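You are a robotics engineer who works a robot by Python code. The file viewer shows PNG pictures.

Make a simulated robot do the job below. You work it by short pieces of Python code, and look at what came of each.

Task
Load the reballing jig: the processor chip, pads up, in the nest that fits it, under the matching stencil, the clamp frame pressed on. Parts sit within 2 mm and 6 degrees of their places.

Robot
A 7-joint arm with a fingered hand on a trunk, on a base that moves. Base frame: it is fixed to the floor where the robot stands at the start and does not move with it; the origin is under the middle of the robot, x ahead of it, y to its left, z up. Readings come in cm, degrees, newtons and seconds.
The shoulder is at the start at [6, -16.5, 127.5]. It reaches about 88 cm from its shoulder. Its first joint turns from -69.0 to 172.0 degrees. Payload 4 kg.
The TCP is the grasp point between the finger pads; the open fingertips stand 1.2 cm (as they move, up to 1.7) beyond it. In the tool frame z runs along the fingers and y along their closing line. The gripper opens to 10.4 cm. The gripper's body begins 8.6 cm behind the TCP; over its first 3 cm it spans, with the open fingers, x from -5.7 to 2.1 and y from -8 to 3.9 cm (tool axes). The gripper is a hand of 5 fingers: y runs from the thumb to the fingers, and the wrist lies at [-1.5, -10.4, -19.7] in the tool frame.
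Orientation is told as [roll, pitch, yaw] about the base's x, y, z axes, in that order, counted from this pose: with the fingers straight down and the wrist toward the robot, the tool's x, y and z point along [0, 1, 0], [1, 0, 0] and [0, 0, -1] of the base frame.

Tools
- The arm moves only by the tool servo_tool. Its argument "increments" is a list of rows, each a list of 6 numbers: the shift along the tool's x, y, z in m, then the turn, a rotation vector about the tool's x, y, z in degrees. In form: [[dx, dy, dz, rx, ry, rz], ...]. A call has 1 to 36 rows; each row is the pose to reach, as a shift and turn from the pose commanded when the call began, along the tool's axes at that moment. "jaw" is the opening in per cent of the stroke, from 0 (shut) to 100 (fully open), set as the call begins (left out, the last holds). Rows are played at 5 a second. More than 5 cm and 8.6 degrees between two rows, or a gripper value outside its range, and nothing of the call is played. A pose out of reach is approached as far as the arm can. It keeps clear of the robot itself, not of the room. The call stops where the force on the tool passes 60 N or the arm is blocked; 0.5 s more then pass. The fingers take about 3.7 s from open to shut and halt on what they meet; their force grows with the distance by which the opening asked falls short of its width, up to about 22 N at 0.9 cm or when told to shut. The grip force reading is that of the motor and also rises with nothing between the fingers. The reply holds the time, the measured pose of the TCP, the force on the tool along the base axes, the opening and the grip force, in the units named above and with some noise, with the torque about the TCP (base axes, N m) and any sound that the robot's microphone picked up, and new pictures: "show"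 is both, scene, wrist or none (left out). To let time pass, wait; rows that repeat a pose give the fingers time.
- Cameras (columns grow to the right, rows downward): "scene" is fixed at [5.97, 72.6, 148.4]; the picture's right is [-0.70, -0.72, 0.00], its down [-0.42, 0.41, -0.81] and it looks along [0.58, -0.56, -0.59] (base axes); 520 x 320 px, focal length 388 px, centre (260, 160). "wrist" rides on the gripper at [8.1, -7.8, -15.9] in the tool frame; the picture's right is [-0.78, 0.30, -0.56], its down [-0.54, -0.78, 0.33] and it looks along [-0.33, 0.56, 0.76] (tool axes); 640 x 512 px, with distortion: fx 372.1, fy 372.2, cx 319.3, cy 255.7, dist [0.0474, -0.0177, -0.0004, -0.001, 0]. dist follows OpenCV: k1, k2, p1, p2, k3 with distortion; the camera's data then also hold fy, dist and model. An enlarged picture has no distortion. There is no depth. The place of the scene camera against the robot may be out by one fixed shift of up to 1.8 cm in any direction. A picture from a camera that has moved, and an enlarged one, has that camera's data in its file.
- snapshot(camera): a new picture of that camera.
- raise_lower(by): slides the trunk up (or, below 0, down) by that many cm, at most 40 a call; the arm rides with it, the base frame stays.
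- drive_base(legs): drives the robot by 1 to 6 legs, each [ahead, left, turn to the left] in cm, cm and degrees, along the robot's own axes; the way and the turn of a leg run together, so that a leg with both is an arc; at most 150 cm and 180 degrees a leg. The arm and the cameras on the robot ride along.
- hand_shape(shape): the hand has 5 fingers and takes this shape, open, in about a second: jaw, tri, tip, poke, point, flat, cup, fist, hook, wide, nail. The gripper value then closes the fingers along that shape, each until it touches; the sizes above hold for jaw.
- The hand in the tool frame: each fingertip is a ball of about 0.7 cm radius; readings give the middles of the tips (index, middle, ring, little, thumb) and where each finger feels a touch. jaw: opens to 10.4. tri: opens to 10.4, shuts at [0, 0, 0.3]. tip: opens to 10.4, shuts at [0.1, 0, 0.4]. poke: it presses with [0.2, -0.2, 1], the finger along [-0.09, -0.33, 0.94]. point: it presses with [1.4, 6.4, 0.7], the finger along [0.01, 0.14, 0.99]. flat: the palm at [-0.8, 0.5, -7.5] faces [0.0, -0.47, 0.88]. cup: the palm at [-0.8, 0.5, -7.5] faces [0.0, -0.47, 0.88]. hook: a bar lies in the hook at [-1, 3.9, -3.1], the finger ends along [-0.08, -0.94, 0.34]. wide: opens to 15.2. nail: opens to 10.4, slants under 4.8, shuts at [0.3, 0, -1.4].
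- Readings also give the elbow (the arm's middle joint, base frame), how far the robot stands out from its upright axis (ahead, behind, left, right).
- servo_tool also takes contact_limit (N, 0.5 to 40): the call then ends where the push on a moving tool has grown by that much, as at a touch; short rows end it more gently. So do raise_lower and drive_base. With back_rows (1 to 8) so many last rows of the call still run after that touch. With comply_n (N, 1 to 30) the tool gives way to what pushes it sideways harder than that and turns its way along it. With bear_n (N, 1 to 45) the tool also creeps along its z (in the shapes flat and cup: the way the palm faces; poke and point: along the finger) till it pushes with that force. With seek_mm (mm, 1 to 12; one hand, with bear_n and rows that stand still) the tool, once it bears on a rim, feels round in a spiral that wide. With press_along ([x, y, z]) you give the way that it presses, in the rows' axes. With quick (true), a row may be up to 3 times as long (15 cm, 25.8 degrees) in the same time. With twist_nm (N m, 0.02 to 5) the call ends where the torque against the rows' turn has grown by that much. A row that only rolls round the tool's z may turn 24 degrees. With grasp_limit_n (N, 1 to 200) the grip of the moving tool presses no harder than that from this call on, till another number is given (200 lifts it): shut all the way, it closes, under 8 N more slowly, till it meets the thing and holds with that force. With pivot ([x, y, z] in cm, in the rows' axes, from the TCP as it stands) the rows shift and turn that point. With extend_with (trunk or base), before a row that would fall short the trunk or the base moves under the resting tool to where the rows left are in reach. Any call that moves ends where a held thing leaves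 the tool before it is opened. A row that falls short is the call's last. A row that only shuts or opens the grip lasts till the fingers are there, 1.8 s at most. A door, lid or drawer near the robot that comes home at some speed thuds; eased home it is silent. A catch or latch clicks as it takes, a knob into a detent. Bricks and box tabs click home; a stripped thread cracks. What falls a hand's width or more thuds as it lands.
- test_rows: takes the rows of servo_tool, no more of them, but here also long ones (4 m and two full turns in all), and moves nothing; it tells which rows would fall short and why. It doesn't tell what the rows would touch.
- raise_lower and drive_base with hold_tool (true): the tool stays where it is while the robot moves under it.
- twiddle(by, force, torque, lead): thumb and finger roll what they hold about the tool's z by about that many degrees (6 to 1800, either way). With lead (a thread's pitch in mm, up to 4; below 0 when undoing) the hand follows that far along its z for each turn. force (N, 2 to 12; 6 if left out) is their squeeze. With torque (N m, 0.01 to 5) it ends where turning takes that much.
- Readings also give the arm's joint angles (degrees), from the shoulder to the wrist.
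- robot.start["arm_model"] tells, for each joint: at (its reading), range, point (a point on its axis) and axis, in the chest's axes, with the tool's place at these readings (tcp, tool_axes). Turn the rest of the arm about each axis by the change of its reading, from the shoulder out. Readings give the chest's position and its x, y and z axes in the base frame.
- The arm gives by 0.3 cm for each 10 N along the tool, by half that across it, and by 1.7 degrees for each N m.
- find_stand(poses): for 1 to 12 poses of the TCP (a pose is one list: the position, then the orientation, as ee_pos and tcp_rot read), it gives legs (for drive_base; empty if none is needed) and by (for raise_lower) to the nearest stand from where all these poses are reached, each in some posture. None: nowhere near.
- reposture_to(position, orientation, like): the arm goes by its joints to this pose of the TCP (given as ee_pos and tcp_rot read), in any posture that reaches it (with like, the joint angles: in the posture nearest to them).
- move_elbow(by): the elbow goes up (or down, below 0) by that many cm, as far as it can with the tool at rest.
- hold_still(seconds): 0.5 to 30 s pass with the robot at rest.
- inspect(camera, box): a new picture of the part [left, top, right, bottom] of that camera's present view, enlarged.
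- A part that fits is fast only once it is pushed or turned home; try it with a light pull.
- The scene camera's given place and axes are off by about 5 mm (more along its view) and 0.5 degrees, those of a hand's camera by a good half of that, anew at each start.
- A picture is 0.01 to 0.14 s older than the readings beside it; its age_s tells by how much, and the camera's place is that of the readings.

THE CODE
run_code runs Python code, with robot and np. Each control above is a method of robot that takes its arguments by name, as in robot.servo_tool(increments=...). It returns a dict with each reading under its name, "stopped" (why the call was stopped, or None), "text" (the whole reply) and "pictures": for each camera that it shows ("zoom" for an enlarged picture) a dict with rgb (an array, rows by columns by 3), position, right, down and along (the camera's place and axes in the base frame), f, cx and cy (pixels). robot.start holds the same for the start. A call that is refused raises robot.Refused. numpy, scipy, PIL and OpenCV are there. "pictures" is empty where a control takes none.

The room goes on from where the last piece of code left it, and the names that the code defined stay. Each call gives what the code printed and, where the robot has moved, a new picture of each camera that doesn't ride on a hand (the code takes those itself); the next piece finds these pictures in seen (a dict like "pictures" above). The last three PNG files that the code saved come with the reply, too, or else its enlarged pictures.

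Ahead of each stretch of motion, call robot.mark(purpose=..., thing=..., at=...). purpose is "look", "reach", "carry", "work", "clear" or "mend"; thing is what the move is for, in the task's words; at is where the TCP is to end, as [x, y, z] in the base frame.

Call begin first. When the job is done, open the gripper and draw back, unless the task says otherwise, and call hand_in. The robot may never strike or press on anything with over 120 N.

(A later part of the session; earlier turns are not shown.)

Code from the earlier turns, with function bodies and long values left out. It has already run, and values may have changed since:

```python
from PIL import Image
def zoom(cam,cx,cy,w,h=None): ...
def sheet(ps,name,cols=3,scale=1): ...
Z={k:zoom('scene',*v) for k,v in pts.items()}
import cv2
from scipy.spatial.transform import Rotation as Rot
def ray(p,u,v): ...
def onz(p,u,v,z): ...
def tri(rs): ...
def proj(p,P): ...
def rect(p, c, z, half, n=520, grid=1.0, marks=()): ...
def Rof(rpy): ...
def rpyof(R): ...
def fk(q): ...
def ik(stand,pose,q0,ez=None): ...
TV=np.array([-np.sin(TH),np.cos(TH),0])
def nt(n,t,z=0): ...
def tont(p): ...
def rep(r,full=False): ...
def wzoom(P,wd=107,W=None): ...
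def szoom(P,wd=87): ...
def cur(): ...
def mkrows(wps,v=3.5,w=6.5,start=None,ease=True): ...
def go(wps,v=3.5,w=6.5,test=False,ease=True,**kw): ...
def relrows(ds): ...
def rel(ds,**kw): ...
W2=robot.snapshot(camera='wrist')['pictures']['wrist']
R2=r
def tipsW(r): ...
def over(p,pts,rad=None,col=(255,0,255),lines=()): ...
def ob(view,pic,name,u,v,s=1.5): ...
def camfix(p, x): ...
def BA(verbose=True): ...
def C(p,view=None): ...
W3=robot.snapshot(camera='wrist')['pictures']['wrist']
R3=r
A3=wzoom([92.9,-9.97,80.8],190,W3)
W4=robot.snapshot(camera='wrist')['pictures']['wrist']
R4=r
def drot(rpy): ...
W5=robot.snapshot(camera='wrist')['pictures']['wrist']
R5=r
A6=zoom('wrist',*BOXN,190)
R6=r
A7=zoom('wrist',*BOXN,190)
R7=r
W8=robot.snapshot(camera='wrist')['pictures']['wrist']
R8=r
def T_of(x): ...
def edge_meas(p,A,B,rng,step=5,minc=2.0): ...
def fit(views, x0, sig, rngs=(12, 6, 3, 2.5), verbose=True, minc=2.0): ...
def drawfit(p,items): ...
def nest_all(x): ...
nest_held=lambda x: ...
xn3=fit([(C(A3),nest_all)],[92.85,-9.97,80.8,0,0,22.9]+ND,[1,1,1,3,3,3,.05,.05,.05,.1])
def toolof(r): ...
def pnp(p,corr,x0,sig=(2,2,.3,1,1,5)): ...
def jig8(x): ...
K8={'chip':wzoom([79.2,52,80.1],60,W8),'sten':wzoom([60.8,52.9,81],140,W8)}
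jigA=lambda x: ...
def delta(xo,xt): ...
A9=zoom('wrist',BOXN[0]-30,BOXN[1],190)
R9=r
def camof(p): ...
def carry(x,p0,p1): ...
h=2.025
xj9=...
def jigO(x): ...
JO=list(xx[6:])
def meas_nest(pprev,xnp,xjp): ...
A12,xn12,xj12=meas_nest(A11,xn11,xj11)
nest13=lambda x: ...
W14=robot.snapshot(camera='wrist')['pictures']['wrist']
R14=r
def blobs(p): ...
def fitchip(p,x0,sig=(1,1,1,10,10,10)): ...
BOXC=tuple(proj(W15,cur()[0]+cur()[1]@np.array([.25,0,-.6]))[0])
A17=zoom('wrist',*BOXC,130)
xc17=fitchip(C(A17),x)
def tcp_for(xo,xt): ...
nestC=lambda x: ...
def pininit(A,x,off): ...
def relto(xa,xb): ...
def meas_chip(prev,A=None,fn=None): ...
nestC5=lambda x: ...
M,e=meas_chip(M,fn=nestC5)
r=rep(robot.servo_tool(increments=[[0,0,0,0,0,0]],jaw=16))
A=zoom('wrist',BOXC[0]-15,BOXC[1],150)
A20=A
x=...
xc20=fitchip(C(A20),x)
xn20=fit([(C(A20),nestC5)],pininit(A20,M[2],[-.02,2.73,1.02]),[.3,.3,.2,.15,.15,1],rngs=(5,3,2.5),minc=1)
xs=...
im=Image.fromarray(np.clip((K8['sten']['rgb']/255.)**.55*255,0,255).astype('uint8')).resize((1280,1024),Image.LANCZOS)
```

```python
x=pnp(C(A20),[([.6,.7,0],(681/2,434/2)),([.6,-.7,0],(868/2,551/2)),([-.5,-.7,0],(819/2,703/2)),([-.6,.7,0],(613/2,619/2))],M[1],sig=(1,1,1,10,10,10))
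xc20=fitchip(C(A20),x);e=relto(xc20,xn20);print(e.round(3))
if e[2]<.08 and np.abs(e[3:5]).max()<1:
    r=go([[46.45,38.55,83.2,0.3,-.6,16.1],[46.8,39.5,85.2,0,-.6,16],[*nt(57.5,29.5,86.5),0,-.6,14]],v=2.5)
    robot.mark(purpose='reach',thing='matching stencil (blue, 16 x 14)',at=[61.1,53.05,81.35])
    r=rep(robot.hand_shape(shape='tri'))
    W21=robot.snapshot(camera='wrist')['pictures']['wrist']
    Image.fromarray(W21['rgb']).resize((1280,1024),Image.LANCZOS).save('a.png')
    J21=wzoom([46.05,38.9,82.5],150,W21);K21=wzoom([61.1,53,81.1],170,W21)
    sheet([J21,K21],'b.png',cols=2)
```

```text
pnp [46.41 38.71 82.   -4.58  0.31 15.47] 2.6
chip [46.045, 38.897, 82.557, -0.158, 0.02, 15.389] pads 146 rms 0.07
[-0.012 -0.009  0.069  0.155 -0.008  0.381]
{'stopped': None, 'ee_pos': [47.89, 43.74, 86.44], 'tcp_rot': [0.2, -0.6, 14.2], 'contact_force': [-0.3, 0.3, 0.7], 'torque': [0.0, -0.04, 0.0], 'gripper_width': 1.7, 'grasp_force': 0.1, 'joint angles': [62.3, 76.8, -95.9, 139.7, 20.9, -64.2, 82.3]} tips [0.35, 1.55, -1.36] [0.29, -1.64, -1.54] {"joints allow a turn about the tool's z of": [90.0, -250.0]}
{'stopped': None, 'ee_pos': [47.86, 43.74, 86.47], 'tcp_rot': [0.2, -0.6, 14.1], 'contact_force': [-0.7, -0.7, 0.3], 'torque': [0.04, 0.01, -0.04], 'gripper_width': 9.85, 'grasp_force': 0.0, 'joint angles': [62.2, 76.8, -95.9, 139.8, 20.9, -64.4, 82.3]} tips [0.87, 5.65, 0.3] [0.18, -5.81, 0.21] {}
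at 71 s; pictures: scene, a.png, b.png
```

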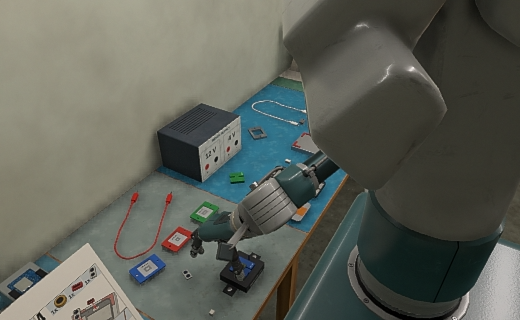

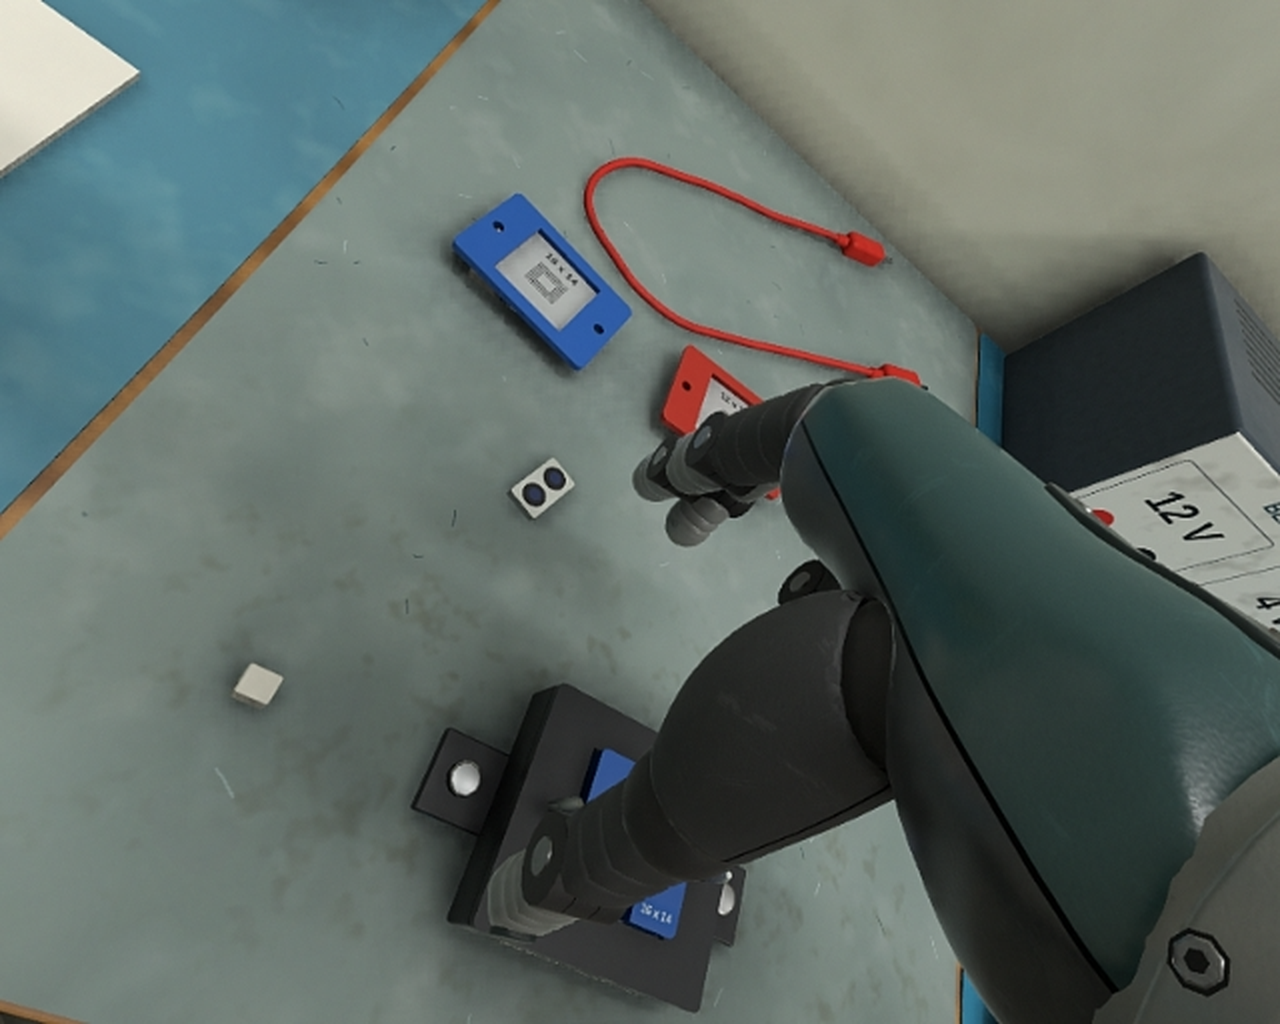

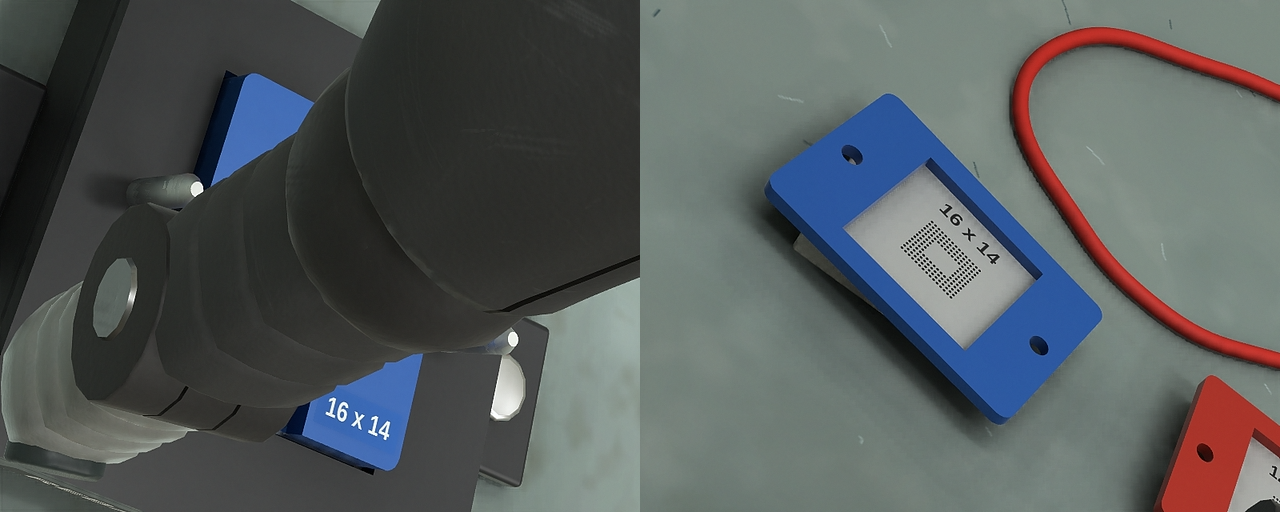

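```python
P=onz(C(W21),139/2,72/2,80.3);print(tont(P),tont(onz(C(W21),0,171/2,80.3)))
xs21=pnp(C(K21),[([0,2.7,0],(852-640,155)),([0,-2.7,0],(1038.5-640,345.5)),([1.7,1.7,0],(931-640,157)),([1.7,-1.7,0],(1042-640,275)),([-1.7,-1.7,0],(965-640,348)),([-1.7,1.7,0],(843-640,227))],xs,sig=(2,2,1,.3,.3,5))
def sten_all(x,th=.3):
    return [[[2.3,2.9,0],[2.3,-2.9,0]],[[-2.3,2.9,0],[-2.3,-2.9,0]],[[1.9,3.3,0],[-1.9,3.3,0]],[[1.9,-3.3,0],[-1.9,-3.3,0]],
            [[1.7,1.6,0],[1.7,-1.6,0]],[[-1.7,1.6,0],[-1.7,-1.6,0]],[[1.4,1.7,0],[-1.6,1.7,0]],[[1.6,-1.7,0],[-1.6,-1.7,0]]]
xs21=fit([(C(K21),sten_all)],xs21,[1,1,1,.5,.5,3],rngs=(3,2.5))
if P@TV>48:
    r=go([[54,49,85.5,0,-1,8],[xs21[0],xs21[1]-.1,83.2,0,-1.1,xs21[5]]],jaw=56,v=3);print(r['fingertips'])
    W22=robot.snapshot(camera='wrist')['pictures']['wrist']
    K22=wzoom(xs21[:3]+[0,0,.6],220,W22)
    drawfit(C(K22),[(sten_all,xs21)]).resize((1280,1024),Image.LANCZOS).save('a.png')
```

```text
[69.8 49.1 80.3] [64.  49.1 80.3]
pnp [61.12 53.15 81.09 -0.13  0.36  2.18] 1.8
fit [60.953, 53.114, 81.242, -0.197, 0.025, 2.28] sd [0.01, 0.002, 0.009, 0.07, 0.037, 0.061] n 265 med 0.1
{'stopped': None, 'ee_pos': [61.04, 53.0, 83.29], 'tcp_rot': [0.1, -1.3, 2.2], 'contact_force': [-0.3, 0.4, -0.1], 'torque': [0.01, -0.01, 0.01], 'gripper_width': 5.81, 'grasp_force': 0.0, 'joint angles': [64.7, 49.2, -90.6, 111.3, 27.6, -72.5, 87.4]} tips [0.76, 3.6, 0.39] [-0.03, -3.65, 0.31] {"joints allow a turn about the tool's z of": [110.0, -60.0]}
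[[0.76, 3.6, 0.39], [-0.84, 3.56, 0.41], [-2.52, -0.64, -5.46], [-3.56, -0.75, -6.22], [-0.03, -3.65, 0.31]]
at 73 s; pictures: scene, a.png
```

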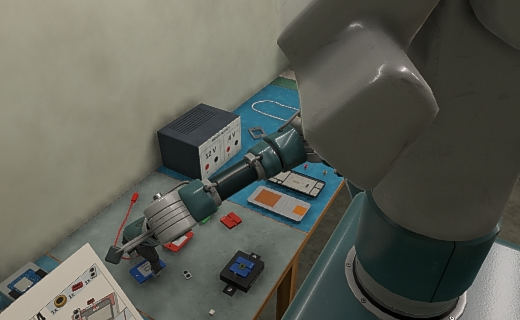

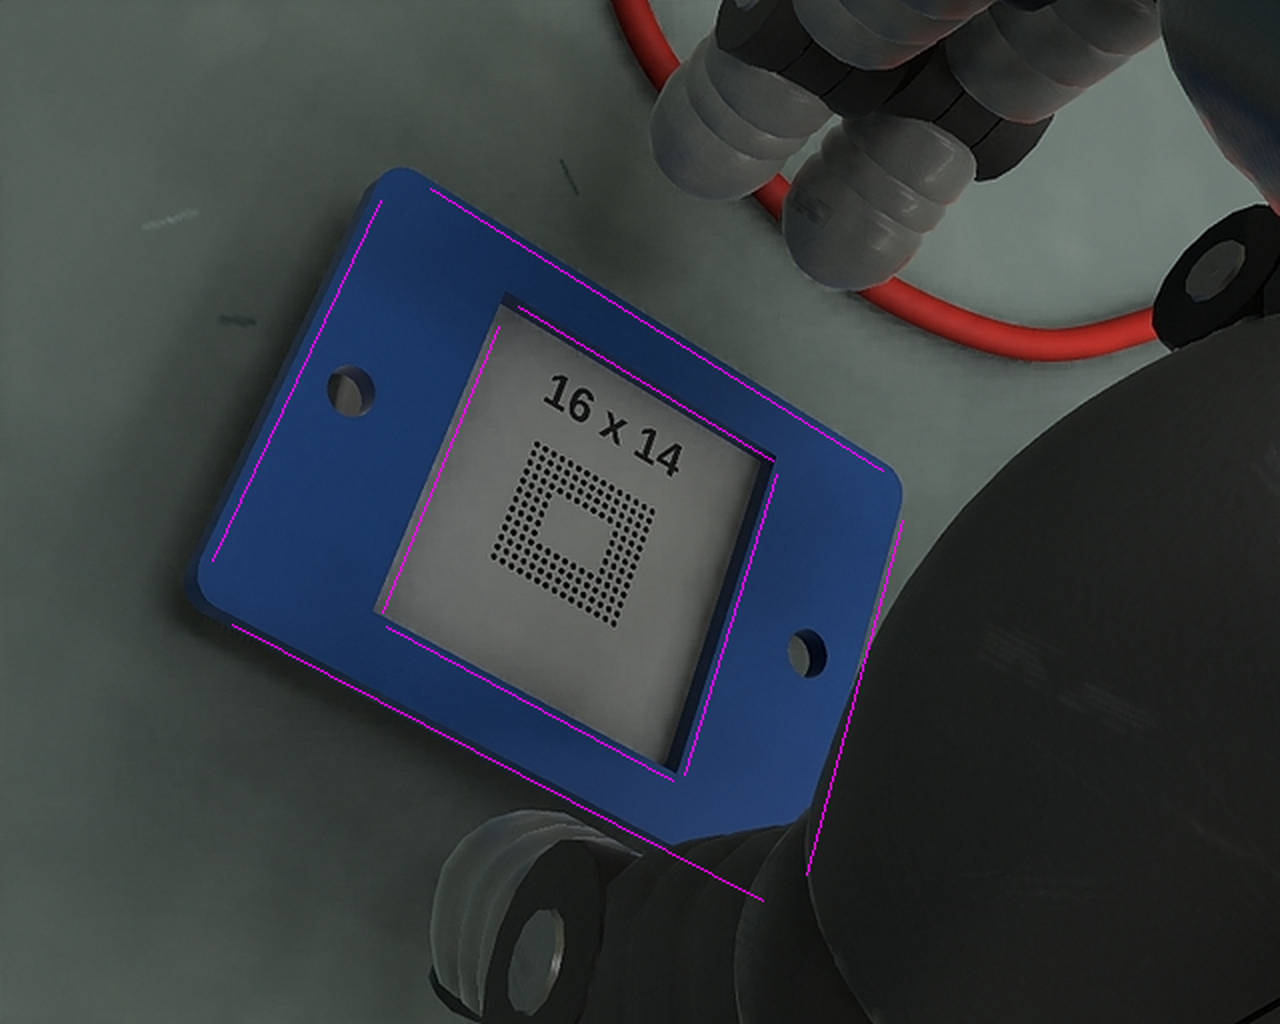

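```python
prs=[(R2,W2),(R3,W3),(R4,W4),(R5,W5),(R6,A6),(R7,A7),(R8,W8),(R9,A9),(R14,W14),(r,W22)]
CT=np.mean([(p['position']-toolof(q)[1])@toolof(q)[0] for q,p in prs],0)
CR=Rot.from_matrix([toolof(q)[0].T@camof(p)[0] for q,p in prs]).mean().as_matrix();print(CT)
def tcpof(p):
    Rc,pc=camof(p);R=Rc@CR.T;return R,pc-R@CT
def intool(p,P): R,t=tcpof(p);return (np.array(P[:3])-t)@R
def sten_h(x):
    return [[[2.3,2.9,0],[2.3,1.7,0]],[[-2.3,2.9,0],[-2.3,1.0,0]],[[1.9,3.3,0],[-1.9,3.3,0]],[[1.9,-3.3,0],[1.0,-3.3,0]],
            [[1.7,1.6,0],[1.7,-1.6,0]],[[-1.7,1.6,0],[-1.7,.6,0]],[[1.4,1.7,0],[-1.6,1.7,0]],[[1.6,-1.7,0],[-1.3,-1.7,0]]]
x=pnp(C(K22),[([0,2.7,0],(351/2,391/2)),([0,-2.7,0],(807/2,653/2)),([1.7,1.7,0],(504/2,292/2)),([1.7,-1.7,0],(778/2,457/2)),([-1.7,-1.7,0],(677/2,774/2)),([-1.7,1.7,0],(372/2,610/2))],xs21,sig=(2,2,1,.3,.3,5))
xs22=fit([(C(K22),sten_h)],x,[1,1,1,1,1,3],rngs=(3,2.5))
e=intool(K22,xs22);print('stencil top in tool',e)
want=np.array([0,-.1,.37-.15-.07])
d=cur()[1]@(e-want);a=drot([0,-1.1,xs22[5]]);print(d,a)
r=rel([[d[0]*.7,d[1]*.7,d[2]*.3,*a],[d[0],d[1],d[2]*.7,*a],[d[0],d[1],d[2]*.93,*a],[*d,*a]],contact_limit=2.5)
W23=robot.snapshot(camera='wrist')['pictures']['wrist']
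BOXS=tuple(proj(W23,cur()[0]+cur()[1]@np.array([.6,0,.3]))[0])
K23=zoom('wrist',*BOXS,200)
drawfit(C(K23),[(sten_h,xs22)]).resize((1280,1024),Image.LANCZOS).save('a.png')
```

```text
[  8.21953679  -7.84944933 -15.90595174]
pnp [ 6.101e+01  5.321e+01  8.126e+01 -3.100e-01  5.000e-02  2.200e+00] 0.9
fit [60.988, 53.233, 81.311, -0.115, 0.05, 2.231] sd [0.007, 0.006, 0.015, 0.101, 0.111, 0.043] n 176 med 0.16
stencil top in tool [ 0.091257   -0.08564592  2.01719646]
[ 0.05303837  0.09662298 -1.86622812] [-0.10763501  0.19598548  0.02890689]
{'stopped': None, 'ee_pos': [61.17, 53.08, 81.4], 'tcp_rot': [-0.2, -0.9, 2.3], 'contact_force': [-0.5, -0.8, -0.4], 'torque': [0.0, 0.01, 0.01], 'gripper_width': 5.81, 'grasp_force': 0.1, 'joint angles': [63.9, 48.3, -92.3, 109.2, 26.2, -70.8, 88.5]} tips [0.76, 3.6, 0.39] [-0.03, -3.65, 0.31] {"joints allow a turn about the tool's z of": [110.0, -50.0]}
at 74 s; pictures: scene, a.png
```

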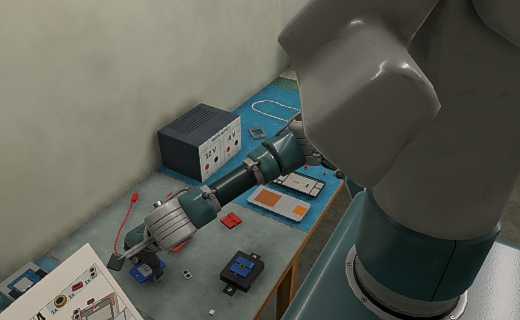

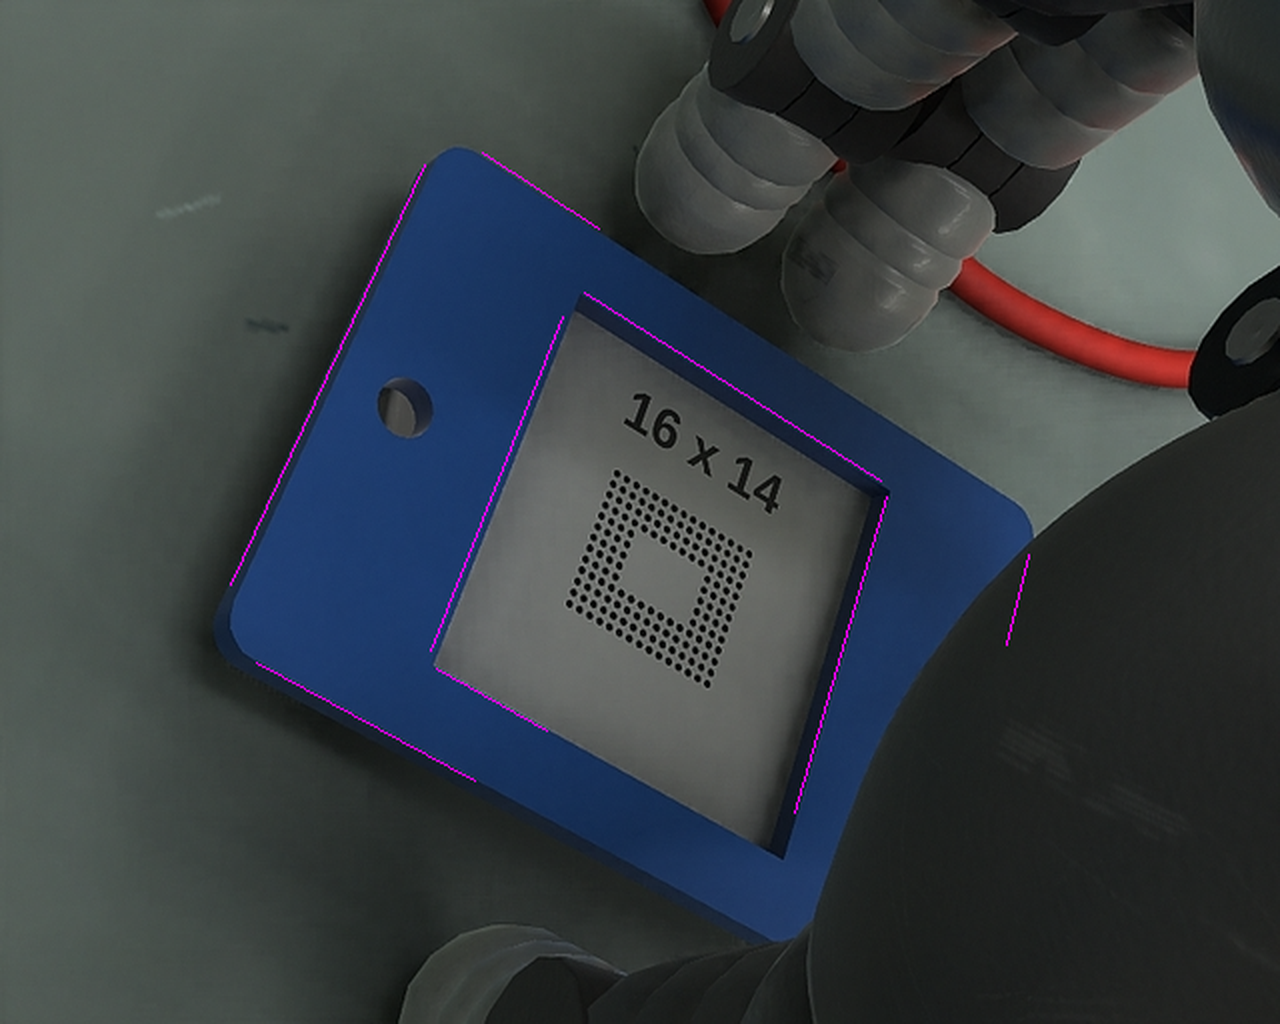

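```python
sten_g=lambda x:[s for i,s in enumerate(sten_h(x)) if i!=3]+[[[2.3,-1.9,0],[2.3,-2.9,0]]]
x=pnp(C(K23),[([0,2.7,0],(405/2,407/2)),([1.7,1.7,0],(581/2,292/2)),([1.7,-1.7,0],(890/2,491/2)),([-1.7,-1.7,0],(784/2,860/2)),([-1.7,1.7,0],(433/2,664/2))],xs22,sig=(2,2,1,.3,.3,5))
xs23=fit([(C(K23),sten_g)],x,[1,1,1,1,1,3],rngs=(3,2.5))
print('stencil top',intool(K23,xs23),' nest top when table at 1.22:',intool(A3,xn3),' chip top when table at -0.7:',intool(A17,xc17))
th=fit([(C(K23),lambda x:[[[-2.3,2.7,-x[6]],[-2.3,1.,-x[6]]],[[1.9,3.3,-x[6]],[-1.9,3.3,-x[6]]]])],np.r_[xs23,.3],[.001]*6+[.2],rngs=(3,2.5),minc=1)
```

```text
pnp [ 6.107e+01  5.312e+01  8.116e+01 -1.500e-01  7.000e-02  2.200e+00] 0.4
fit [61.05, 53.128, 81.177, -0.204, 0.023, 2.232] sd [0.005, 0.004, 0.01, 0.076, 0.074, 0.034] n 204 med 0.18
stencil top [ 0.10447666 -0.03889358  0.25471769]  nest top when table at 1.22: [ 0.13391572 -0.20844132  0.31579002]  chip top when table at -0.7: [ 0.37206998 -0.37696733 -0.91278287]
fit [61.05, 53.128, 81.177, -0.204, 0.023, 2.232, 0.312] sd [0.001, 0.001, 0.001, 0.001, 0.001, 0.001, 0.004] n 66 med 0.12
at 74 s; pictures: none, as the robot has not moved
```

```python
def track(A,Ap,xp,fn,ref=(1.7,1.7,0),sig=(1,1,1,3,3,3)):
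    # locate by template around a model point, then fit edges
    R,t=T_of(xp);P=t+R@np.array(ref);u,v=proj(C(Ap),P)[0];ui,vi=int(u),int(v)
    tp=Ap['rgb'][vi-25:vi+25,ui-25:ui+25];m=cv2.matchTemplate(A['rgb'],tp,cv2.TM_CCOEFF_NORMED)
    k=np.unravel_index(m.argmax(),m.shape);uv=(k[1]+25+u-ui,k[0]+25+v-vi)
    return uv,P
def fit_from(A,Ap,xp,xguess,fn,ref=(1.7,1.7,0),sig=(1,1,1,3,3,3),rngs=(5,3,2.5)):
    uv,_=track(A,Ap,xp,fn,ref);R,t=T_of(xguess);P=t+R@np.array(ref)
    x0=np.array(xguess,float);x0[:3]+=onz(C(A),*uv,P[2])-P
    return fit([(C(A),fn)],x0,sig,rngs=rngs)
r=rel([[0,.03,-.15]])
K24=zoom('wrist',*BOXS,200);xs24=fit_from(K24,K23,xs23,xs23,sten_g);e=intool(K24,xs24);print(e)
if 0<e[2]<.17:
    r=rep(robot.servo_tool(increments=[[0]*6],jaw=30,grasp_limit_n=4));print(r['fingertips'])
    K25=zoom('wrist',*BOXS,200);xs25=fit_from(K25,K24,xs24,xs24,sten_g);print(intool(K25,xs25))
    drawfit(C(K25),[(sten_g,xs25)]).resize((1280,1024),Image.LANCZOS).save('a.png')
```

```text
{'stopped': None, 'ee_pos': [61.08, 53.1, 81.31], 'tcp_rot': [-0.2, -0.9, 2.3], 'contact_force': [-0.4, 0.3, 0.5], 'torque': [-0.01, 0.03, -0.02], 'gripper_width': 5.81, 'grasp_force': 0.0, 'joint angles': [63.7, 48.1, -92.3, 109.0, 26.1, -70.8, 88.6]} tips [0.76, 3.6, 0.39] [-0.03, -3.65, 0.31] {"joints allow a turn about the tool's z of": [110.0, -50.0]}
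fit [60.976, 53.11, 81.275, -0.11, 0.027, 2.216] sd [0.005, 0.005, 0.01, 0.076, 0.074, 0.034] n 204 med 0.19
[ 0.00768379 -0.04116662  0.14993805]
{'stopped': None, 'ee_pos': [61.08, 53.11, 81.3], 'tcp_rot': [-0.2, -1.1, 2.4], 'contact_force': [0.1, -0.6, -1.0], 'torque': [-0.01, 0.0, 0.0], 'gripper_width': 4.21, 'grasp_force': 4.0, 'joint angles': [63.7, 48.1, -92.3, 109.0, 26.1, -70.8, 88.6]} tips [0.79, 2.78, 0.5] [-0.02, -2.95, 0.26] {'mean force': [-0.12, 0.23, 0.07], 'touch': [[0.88, 2.25, 0.46], [-0.82, 2.31, 0.34], None, None, [-0.03, -2.26, 0.31]], "joints allow a turn about the tool's z of": [110.0, -50.0]}
[[0.79, 2.78, 0.5], [-0.72, 2.88, 0.36], [-2.48, -0.7, -5.97], [-3.6, -0.81, -6.6], [-0.02, -2.95, 0.26]]
fit [60.79, 53.118, 81.304, -0.391, -0.049, 1.46] sd [0.005, 0.004, 0.01, 0.077, 0.074, 0.034] n 206 med 0.2
[ 0.0218621  -0.22658551  0.11554697]
at 76 s; pictures: scene, a.png
```

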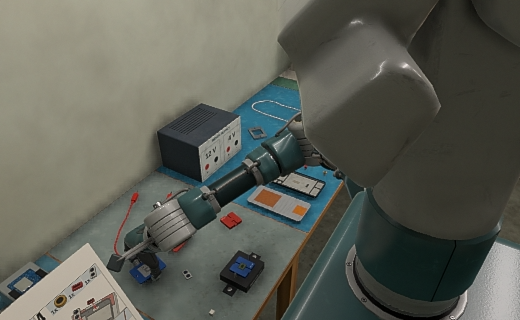

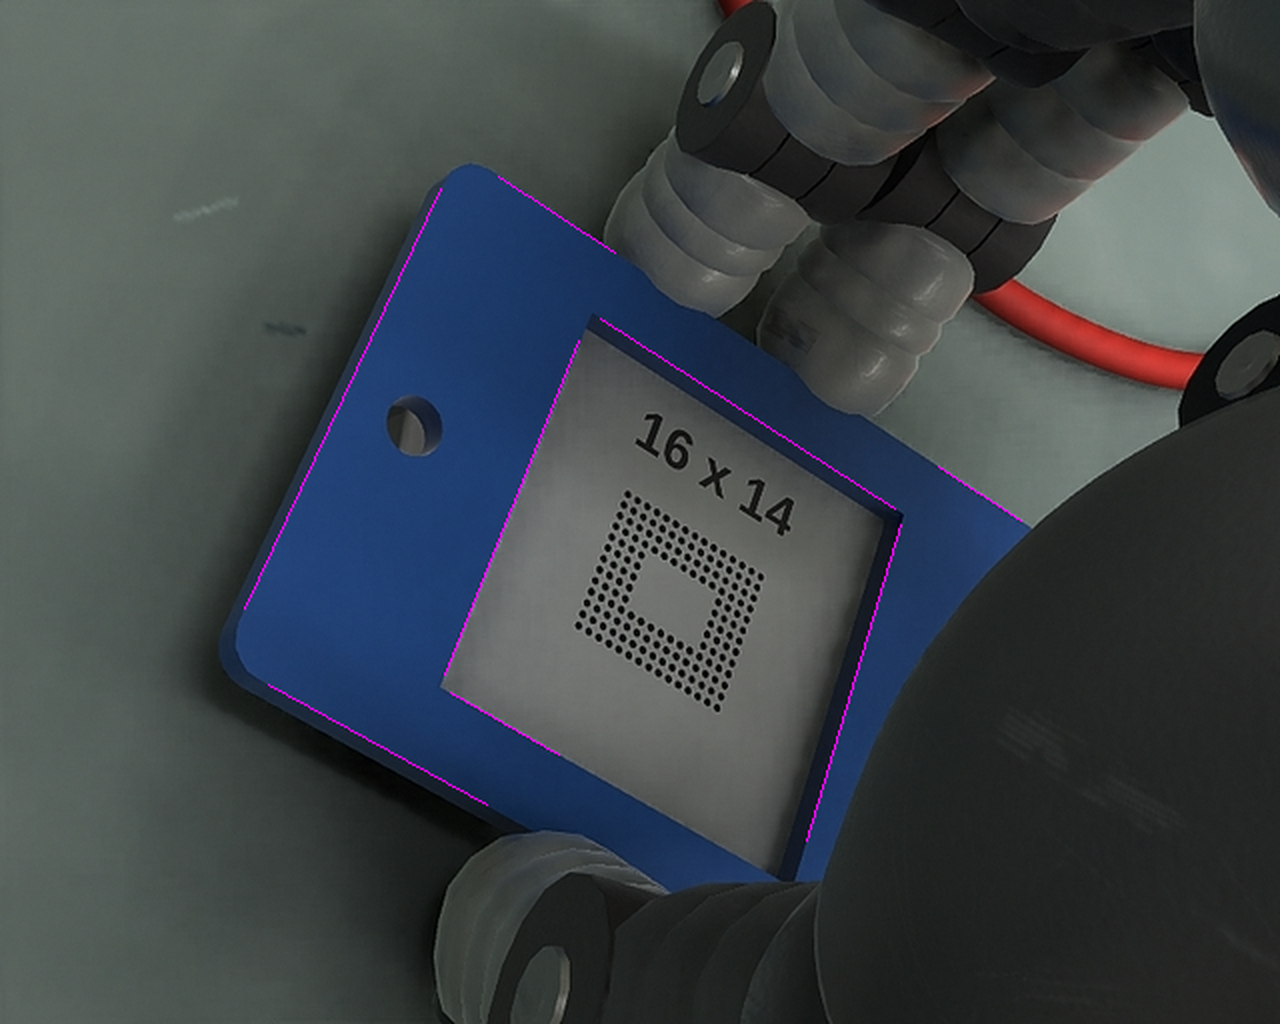

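```python
robot.mark(purpose='carry',thing='stencil onto the jig pins',at=[46.25,38.95,83.1])
r=rel([[0,0,.3],[0,0,1.0],[-.1,-.1,1.8]])
K26=zoom('wrist',*BOXS,200);xs26=fit_from(K26,K25,xs25,carry(xs25,K25,K26),sten_g);print(intool(K26,xs26))
XJ=np.array([46.05,38.88,82.1,-.22,.03,15.08])
if np.linalg.norm(intool(K26,xs26)-intool(K25,xs25))<.12 and np.abs(xs26[3:5]).max()<3:
    xt=XJ.copy();xt[2]+=1.52+.3+.55
    g=tcp_for(xs26,xt);print(np.round(g,2))
    wp=[[59,51,85.3,0,-1,4],[53,45.3,86.6,0,-1,10],[g[0]+.8,g[1]+.7,86,*g[3:]],g]
    r=go(wp,v=3)
    K27=zoom('wrist',BOXS[0]-25,BOXS[1]+5,230)
    xs27=fit([(C(K27),sten_g)],carry(xs26,K26,K27),[1,1,1,3,3,3],rngs=(5,3,2.5))
    drawfit(C(K27),[(sten_g,xs27),(jigO,XJ)]).resize((1280,1024),Image.LANCZOS).save('a.png')
    SJ=szoom([46.3,38.3,84],90);Image.fromarray(SJ['rgb']).resize((1040,640),Image.LANCZOS).save('c.png')
else: drawfit(C(K26),[(sten_g,xs26)]).resize((1280,1024),Image.LANCZOS).save('a.png')
```

```text
{'stopped': None, 'ee_pos': [60.91, 53.04, 83.18], 'tcp_rot': [-0.2, -1.1, 2.4], 'contact_force': [-0.6, 0.5, -0.3], 'torque': [-0.01, 0.0, 0.0], 'gripper_width': 4.29, 'grasp_force': 4.4, 'joint angles': [65.1, 49.1, -91.2, 111.0, 28.0, -72.4, 87.4]} tips [0.79, 2.78, 0.5] [-0.02, -2.95, 0.26] {'touch': [[0.88, 2.29, 0.4], [-0.81, 2.17, 0.39], None, None, [0.03, -2.38, 0.32]], "joints allow a turn about the tool's z of": [110.0, -60.0]}
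fit [60.894, 53.149, 83.138, -0.228, -0.664, 1.217] sd [0.005, 0.004, 0.01, 0.075, 0.074, 0.034] n 209 med 0.19
[ 0.04687826 -0.26086856  0.08493059]
[46.09 38.78 84.51 -0.18 -0.41 16.26]
{'stopped': None, 'ee_pos': [46.14, 38.73, 84.47], 'tcp_rot': [-0.1, -0.4, 16.1], 'contact_force': [0.0, 0.9, -0.5], 'torque': [0.0, -0.02, -0.01], 'gripper_width': 4.27, 'grasp_force': 4.2, 'joint angles': [56.8, 86.8, -97.8, 139.5, 14.5, -52.8, 80.3]} tips [0.79, 2.78, 0.5] [-0.02, -2.94, 0.34] {'touch': [[0.84, 2.3, 0.44], [-0.82, 2.32, 0.44], None, None, [0.01, -2.33, 0.34]], "joints allow a turn about the tool's z of": [100.0, -30.0]}
fit [45.911, 38.772, 84.405, 1.386, 0.353, 15.157] sd [0.007, 0.004, 0.012, 0.088, 0.088, 0.041] n 180 med 0.14
at 79 s; pictures: scene, a.png, c.png
```

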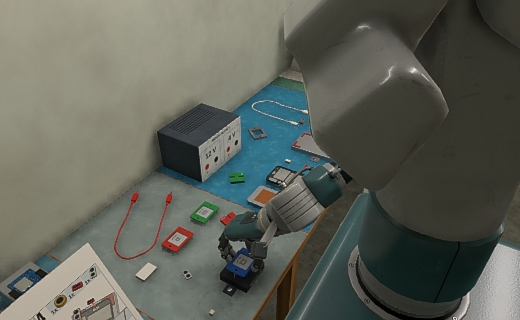

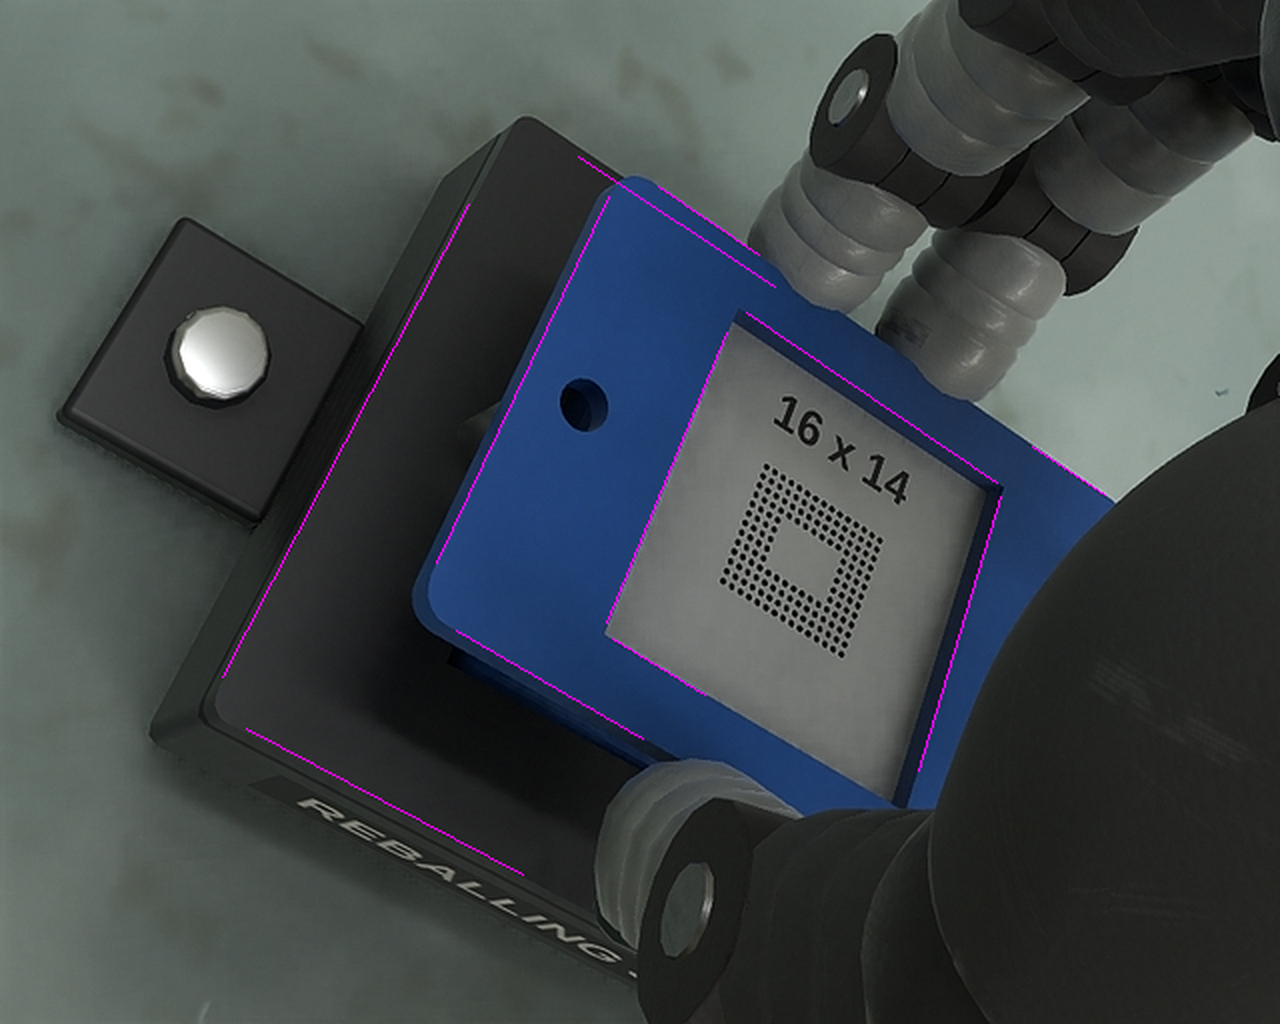

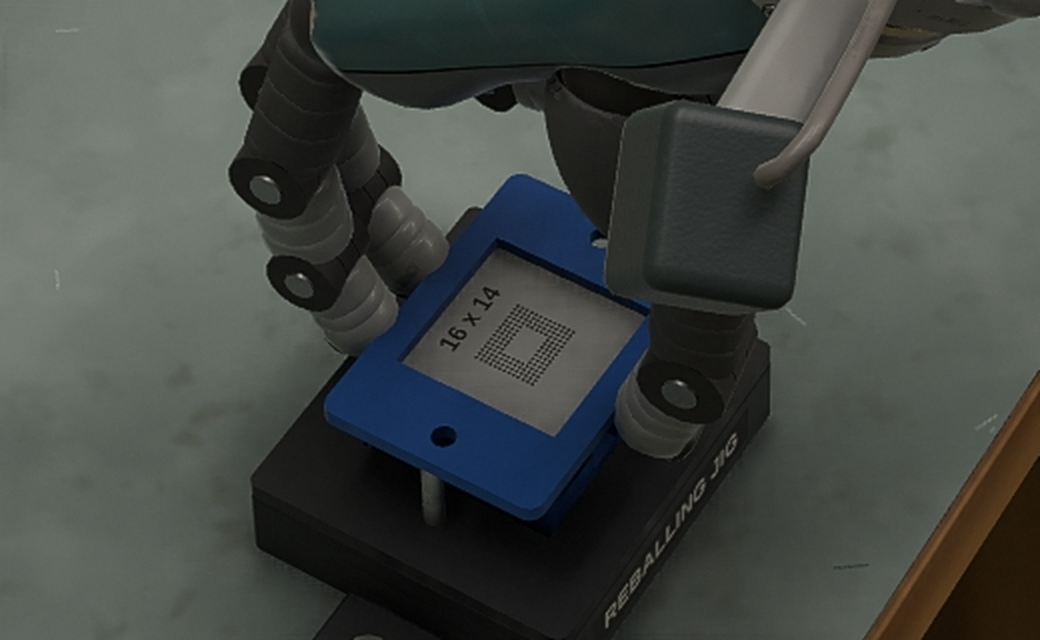

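```python
def jigS(x):
    vL,uN,uF=JO
    return [[[-3,vL,0],[3,vL,0]],[[-uN,3.4,0],[-uN,.0,0]],[[uF,3.5,0],[uF,2.75,0]]]
xj27=fit([(C(K27),jigS)],XJ,[.3,.3,.1,.1,.1,.5],rngs=(6,4,2.5,2.5),minc=1)
e=relto(xs27,xj27);print('stencil in jig',e.round(3), intool(K27,xs27))
R,t=T_of(xj27);print(proj(C(K27),t+R@[-h,h,0])*2)
drawfit(C(K27),[(sten_g,xs27),(jigS,xj27)]).resize((1280,1024),Image.LANCZOS).save('a.png')
```

```text
fit [46.162, 38.946, 82.049, -0.22, 0.04, 15.09] sd [0.017, 0.003, 0.03, 0.1, 0.099, 0.049] n 62 med 0.16
stencil in jig [-0.289 -0.112  2.355  1.606  0.313  0.069] [ 0.04888348 -0.22762401  0.10112635]
[[441.87540895 656.53742125]]
at 79 s; pictures: a.png
```

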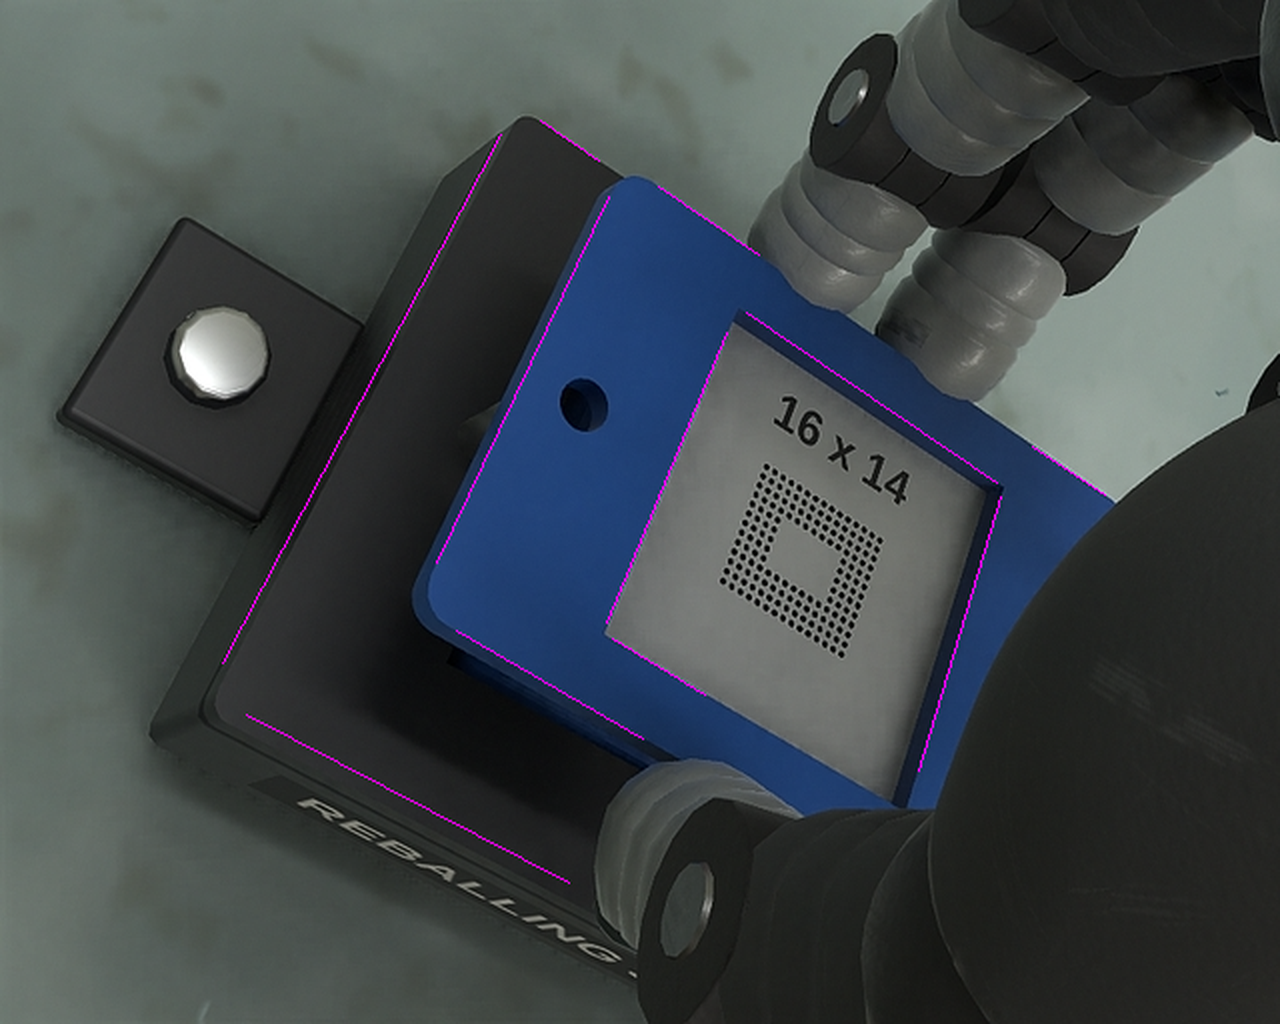

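```python
def jigT(x,vmin=2.75):
    uF,vB,uB,ut,vt,ut2=x[6:12] if len(x)>6 else JT
    return [[[uF,3.5,0],[uF,vmin,0]],[[-3,vB,-2],[-1.5,vB,-2]],[[1.6,vB,-2],[3,vB,-2]],[[-uB,3.4,-2],[-uB,1,-2]],[[ut,4.2,-1.7],[ut,5.7,-1.7]],[[.1,vt,-1.85],[.9,vt,-1.85]],[[-ut2,4.2,-2],[-ut2,5.5,-2]]]
xa=pnp(C(A12),[([h,h,0],(643/2,184/2)),([-h,h,0],(442/2,680/2)),([-h,-h,0],(922/2,930/2)),([0,2.7,1.52],(569/2,311/2))],xj12,sig=(1,1,.3,.1,.1,2))
R,t=T_of(xa)
for uv,z in [((57,84),-1.7),((304,225),-1.7),((0,190),-1.85),((168,505),-2),((100,640),-2),((200,900),-2)]: print(((onz(C(A12),uv[0]/2,uv[1]/2,t[2]+z)-t)@R).round(2))
JT=[3.39,3.85,3.4,1.1,6.0,1.1]
res=[fit([(C(A),lambda x:jigT(x,.6))],np.r_[xx,JT],[.001]*6+[.2]*6,rngs=(8,4,2.5),minc=1)[6:] for A,xx in [(A12,xa),(A9,xj9)]]
JT=list(np.mean(res,0))
xj27=fit([(C(K27),jigT)],xj27,[.3,.3,.2,.1,.1,.5],rngs=(6,4,2.5,2.5),minc=1)
e=relto(xs27,xj27);print('stencil in jig',e.round(3))
R,t=T_of(xj27);print(proj(C(K27),t+R@[-h,h,0])*2)
drawfit(C(K27),[(sten_g,xs27),(jigT,xj27)]).resize((1280,1024),Image.LANCZOS).save('a.png')
```

```text
pnp [ 4.601e+01  3.880e+01  8.211e+01 -1.700e-01  4.000e-02  1.501e+01] 0.7
[ 1.15  5.95 -1.68]
[ 1.17  3.85 -1.69]
[ 0.27  5.91 -1.83]
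[-1.15  3.77 -1.99]
[-2.22  3.78 -1.99]
[-3.49  2.37 -2.  ]
fit [46.006, 38.797, 82.111, -0.17, 0.037, 15.009, 3.382, 3.761, 3.364, 1.192, 5.967, 1.013] sd [0.001, 0.001, 0.001, 0.001, 0.001, 0.001, 0.002, 0.002, 0.002, 0.002, 0.003, 0.002] n 131 med 0.11
fit [46.08, 38.878, 82.181, -0.197, 0.039, 15.211, 3.393, 3.771, 3.365, 1.208, 5.974, 1.004] sd [0.001, 0.001, 0.001, 0.001, 0.001, 0.001, 0.002, 0.002, 0.002, 0.002, 0.005, 0.003] n 127 med 0.19
fit [46.106, 38.894, 82.168, -0.186, 0.031, 15.118] sd [0.008, 0.004, 0.017, 0.095, 0.098, 0.05] n 78 med 0.16
stencil in jig [-0.221 -0.075  2.236  1.572  0.322  0.04 ]
[[447.38780209 663.3285284 ]]
at 79 s; pictures: a.png
```

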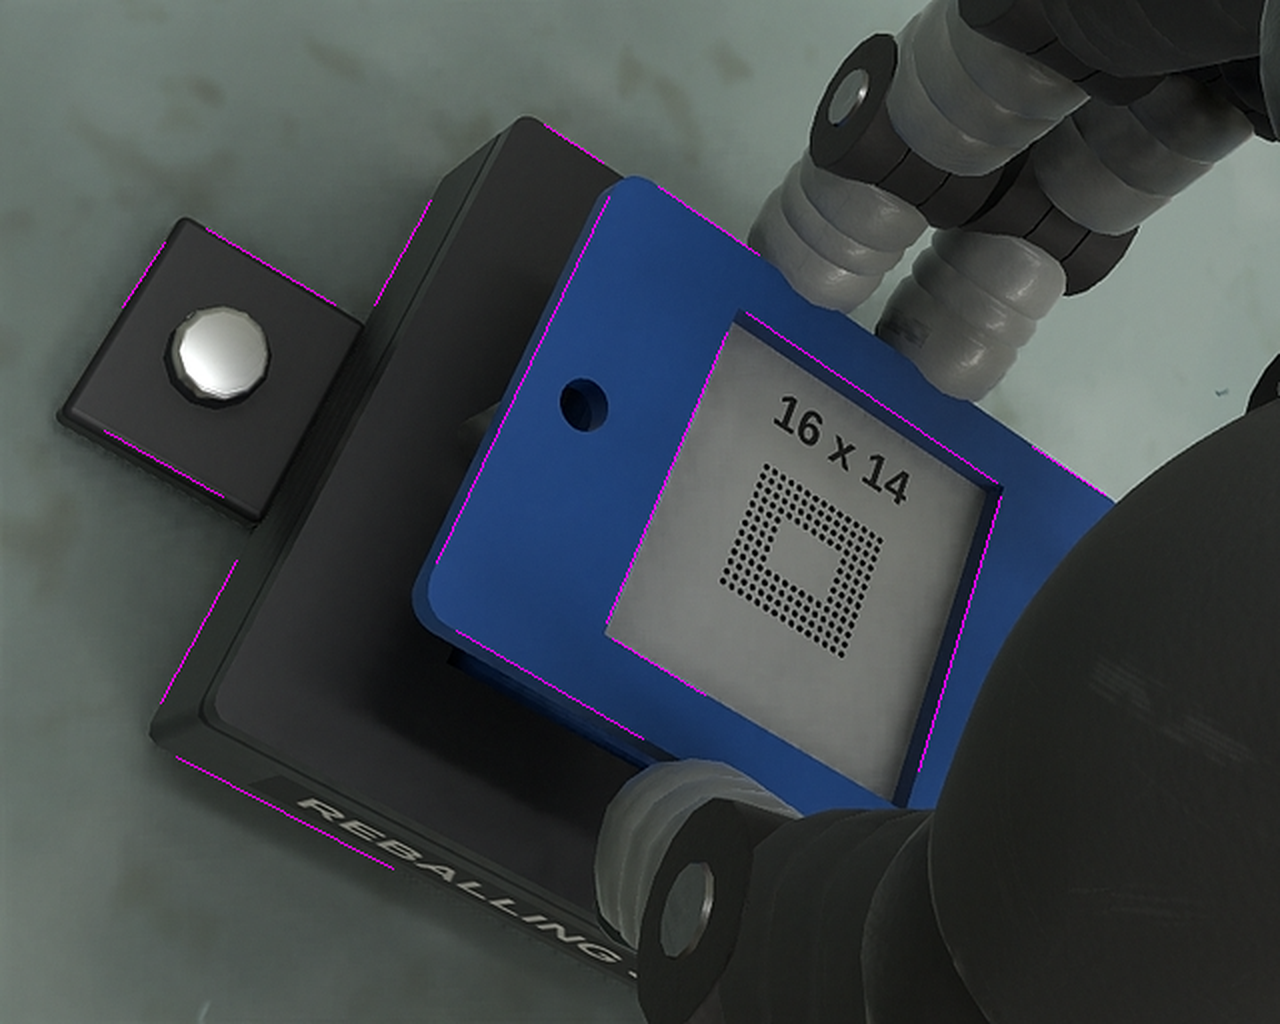

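```python
jigT6=lambda x:jigT(x)[:6]
def meas_plate(prev,fn,box):
    Ap,xp,xjp=prev
    A=zoom('wrist',*box)
    x=fit_from(A,Ap,xp,carry(xp,Ap,A),fn)
    xj=fit_from(A,Ap,xjp,xjp,jigT6,ref=(1.15,5.9,-1.7),sig=[.3,.3,.2,.1,.1,.5],rngs=(4,3,2.5))
    e=relto(x,xj);print('part in jig',e.round(3))
    drawfit(C(A),[(fn,x),(jigT6,xj)]).resize((1280,1024),Image.LANCZOS).save('a.png')
    return (A,x,xj),e
BS=(BOXS[0]-25,BOXS[1]+5,230)
xt=xj27.copy();xt[2]+=1.52+.3+.14
d,a=delta(xs27,xt);d[:2]*=.85
r=rel([[d[0]*.8,d[1]*.8,d[2]*.4,*(a*.8)],[*d,*a]])
MS,e=meas_plate((K27,xs27,xj27),sten_g,BS)
```

```text
{'stopped': None, 'ee_pos': [46.36, 38.91, 84.19], 'tcp_rot': [-1.6, -0.8, 16.1], 'contact_force': [0.4, -0.3, -1.3], 'torque': [-0.01, 0.02, -0.02], 'gripper_width': 4.27, 'grasp_force': 3.7, 'joint angles': [56.6, 85.3, -97.8, 139.2, 13.5, -55.0, 80.5]} tips [0.79, 2.78, 0.5] [-0.02, -2.94, 0.34] {'touch': [[0.93, 2.27, 0.38], [-0.82, 2.28, 0.39], None, None, [0.0, -2.28, 0.34]], "joints allow a turn about the tool's z of": [100.0, -30.0]}
fit [46.136, 38.917, 84.006, -0.176, 0.067, 15.041] sd [0.007, 0.004, 0.012, 0.088, 0.088, 0.041] n 180 med 0.14
fit [46.056, 38.893, 82.004, -0.237, 0.037, 15.063] sd [0.007, 0.004, 0.015, 0.094, 0.099, 0.052] n 62 med 0.17
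part in jig [ 0.082 -0.006  2.002  0.062  0.03  -0.022]
at 80 s; pictures: scene, a.png
```

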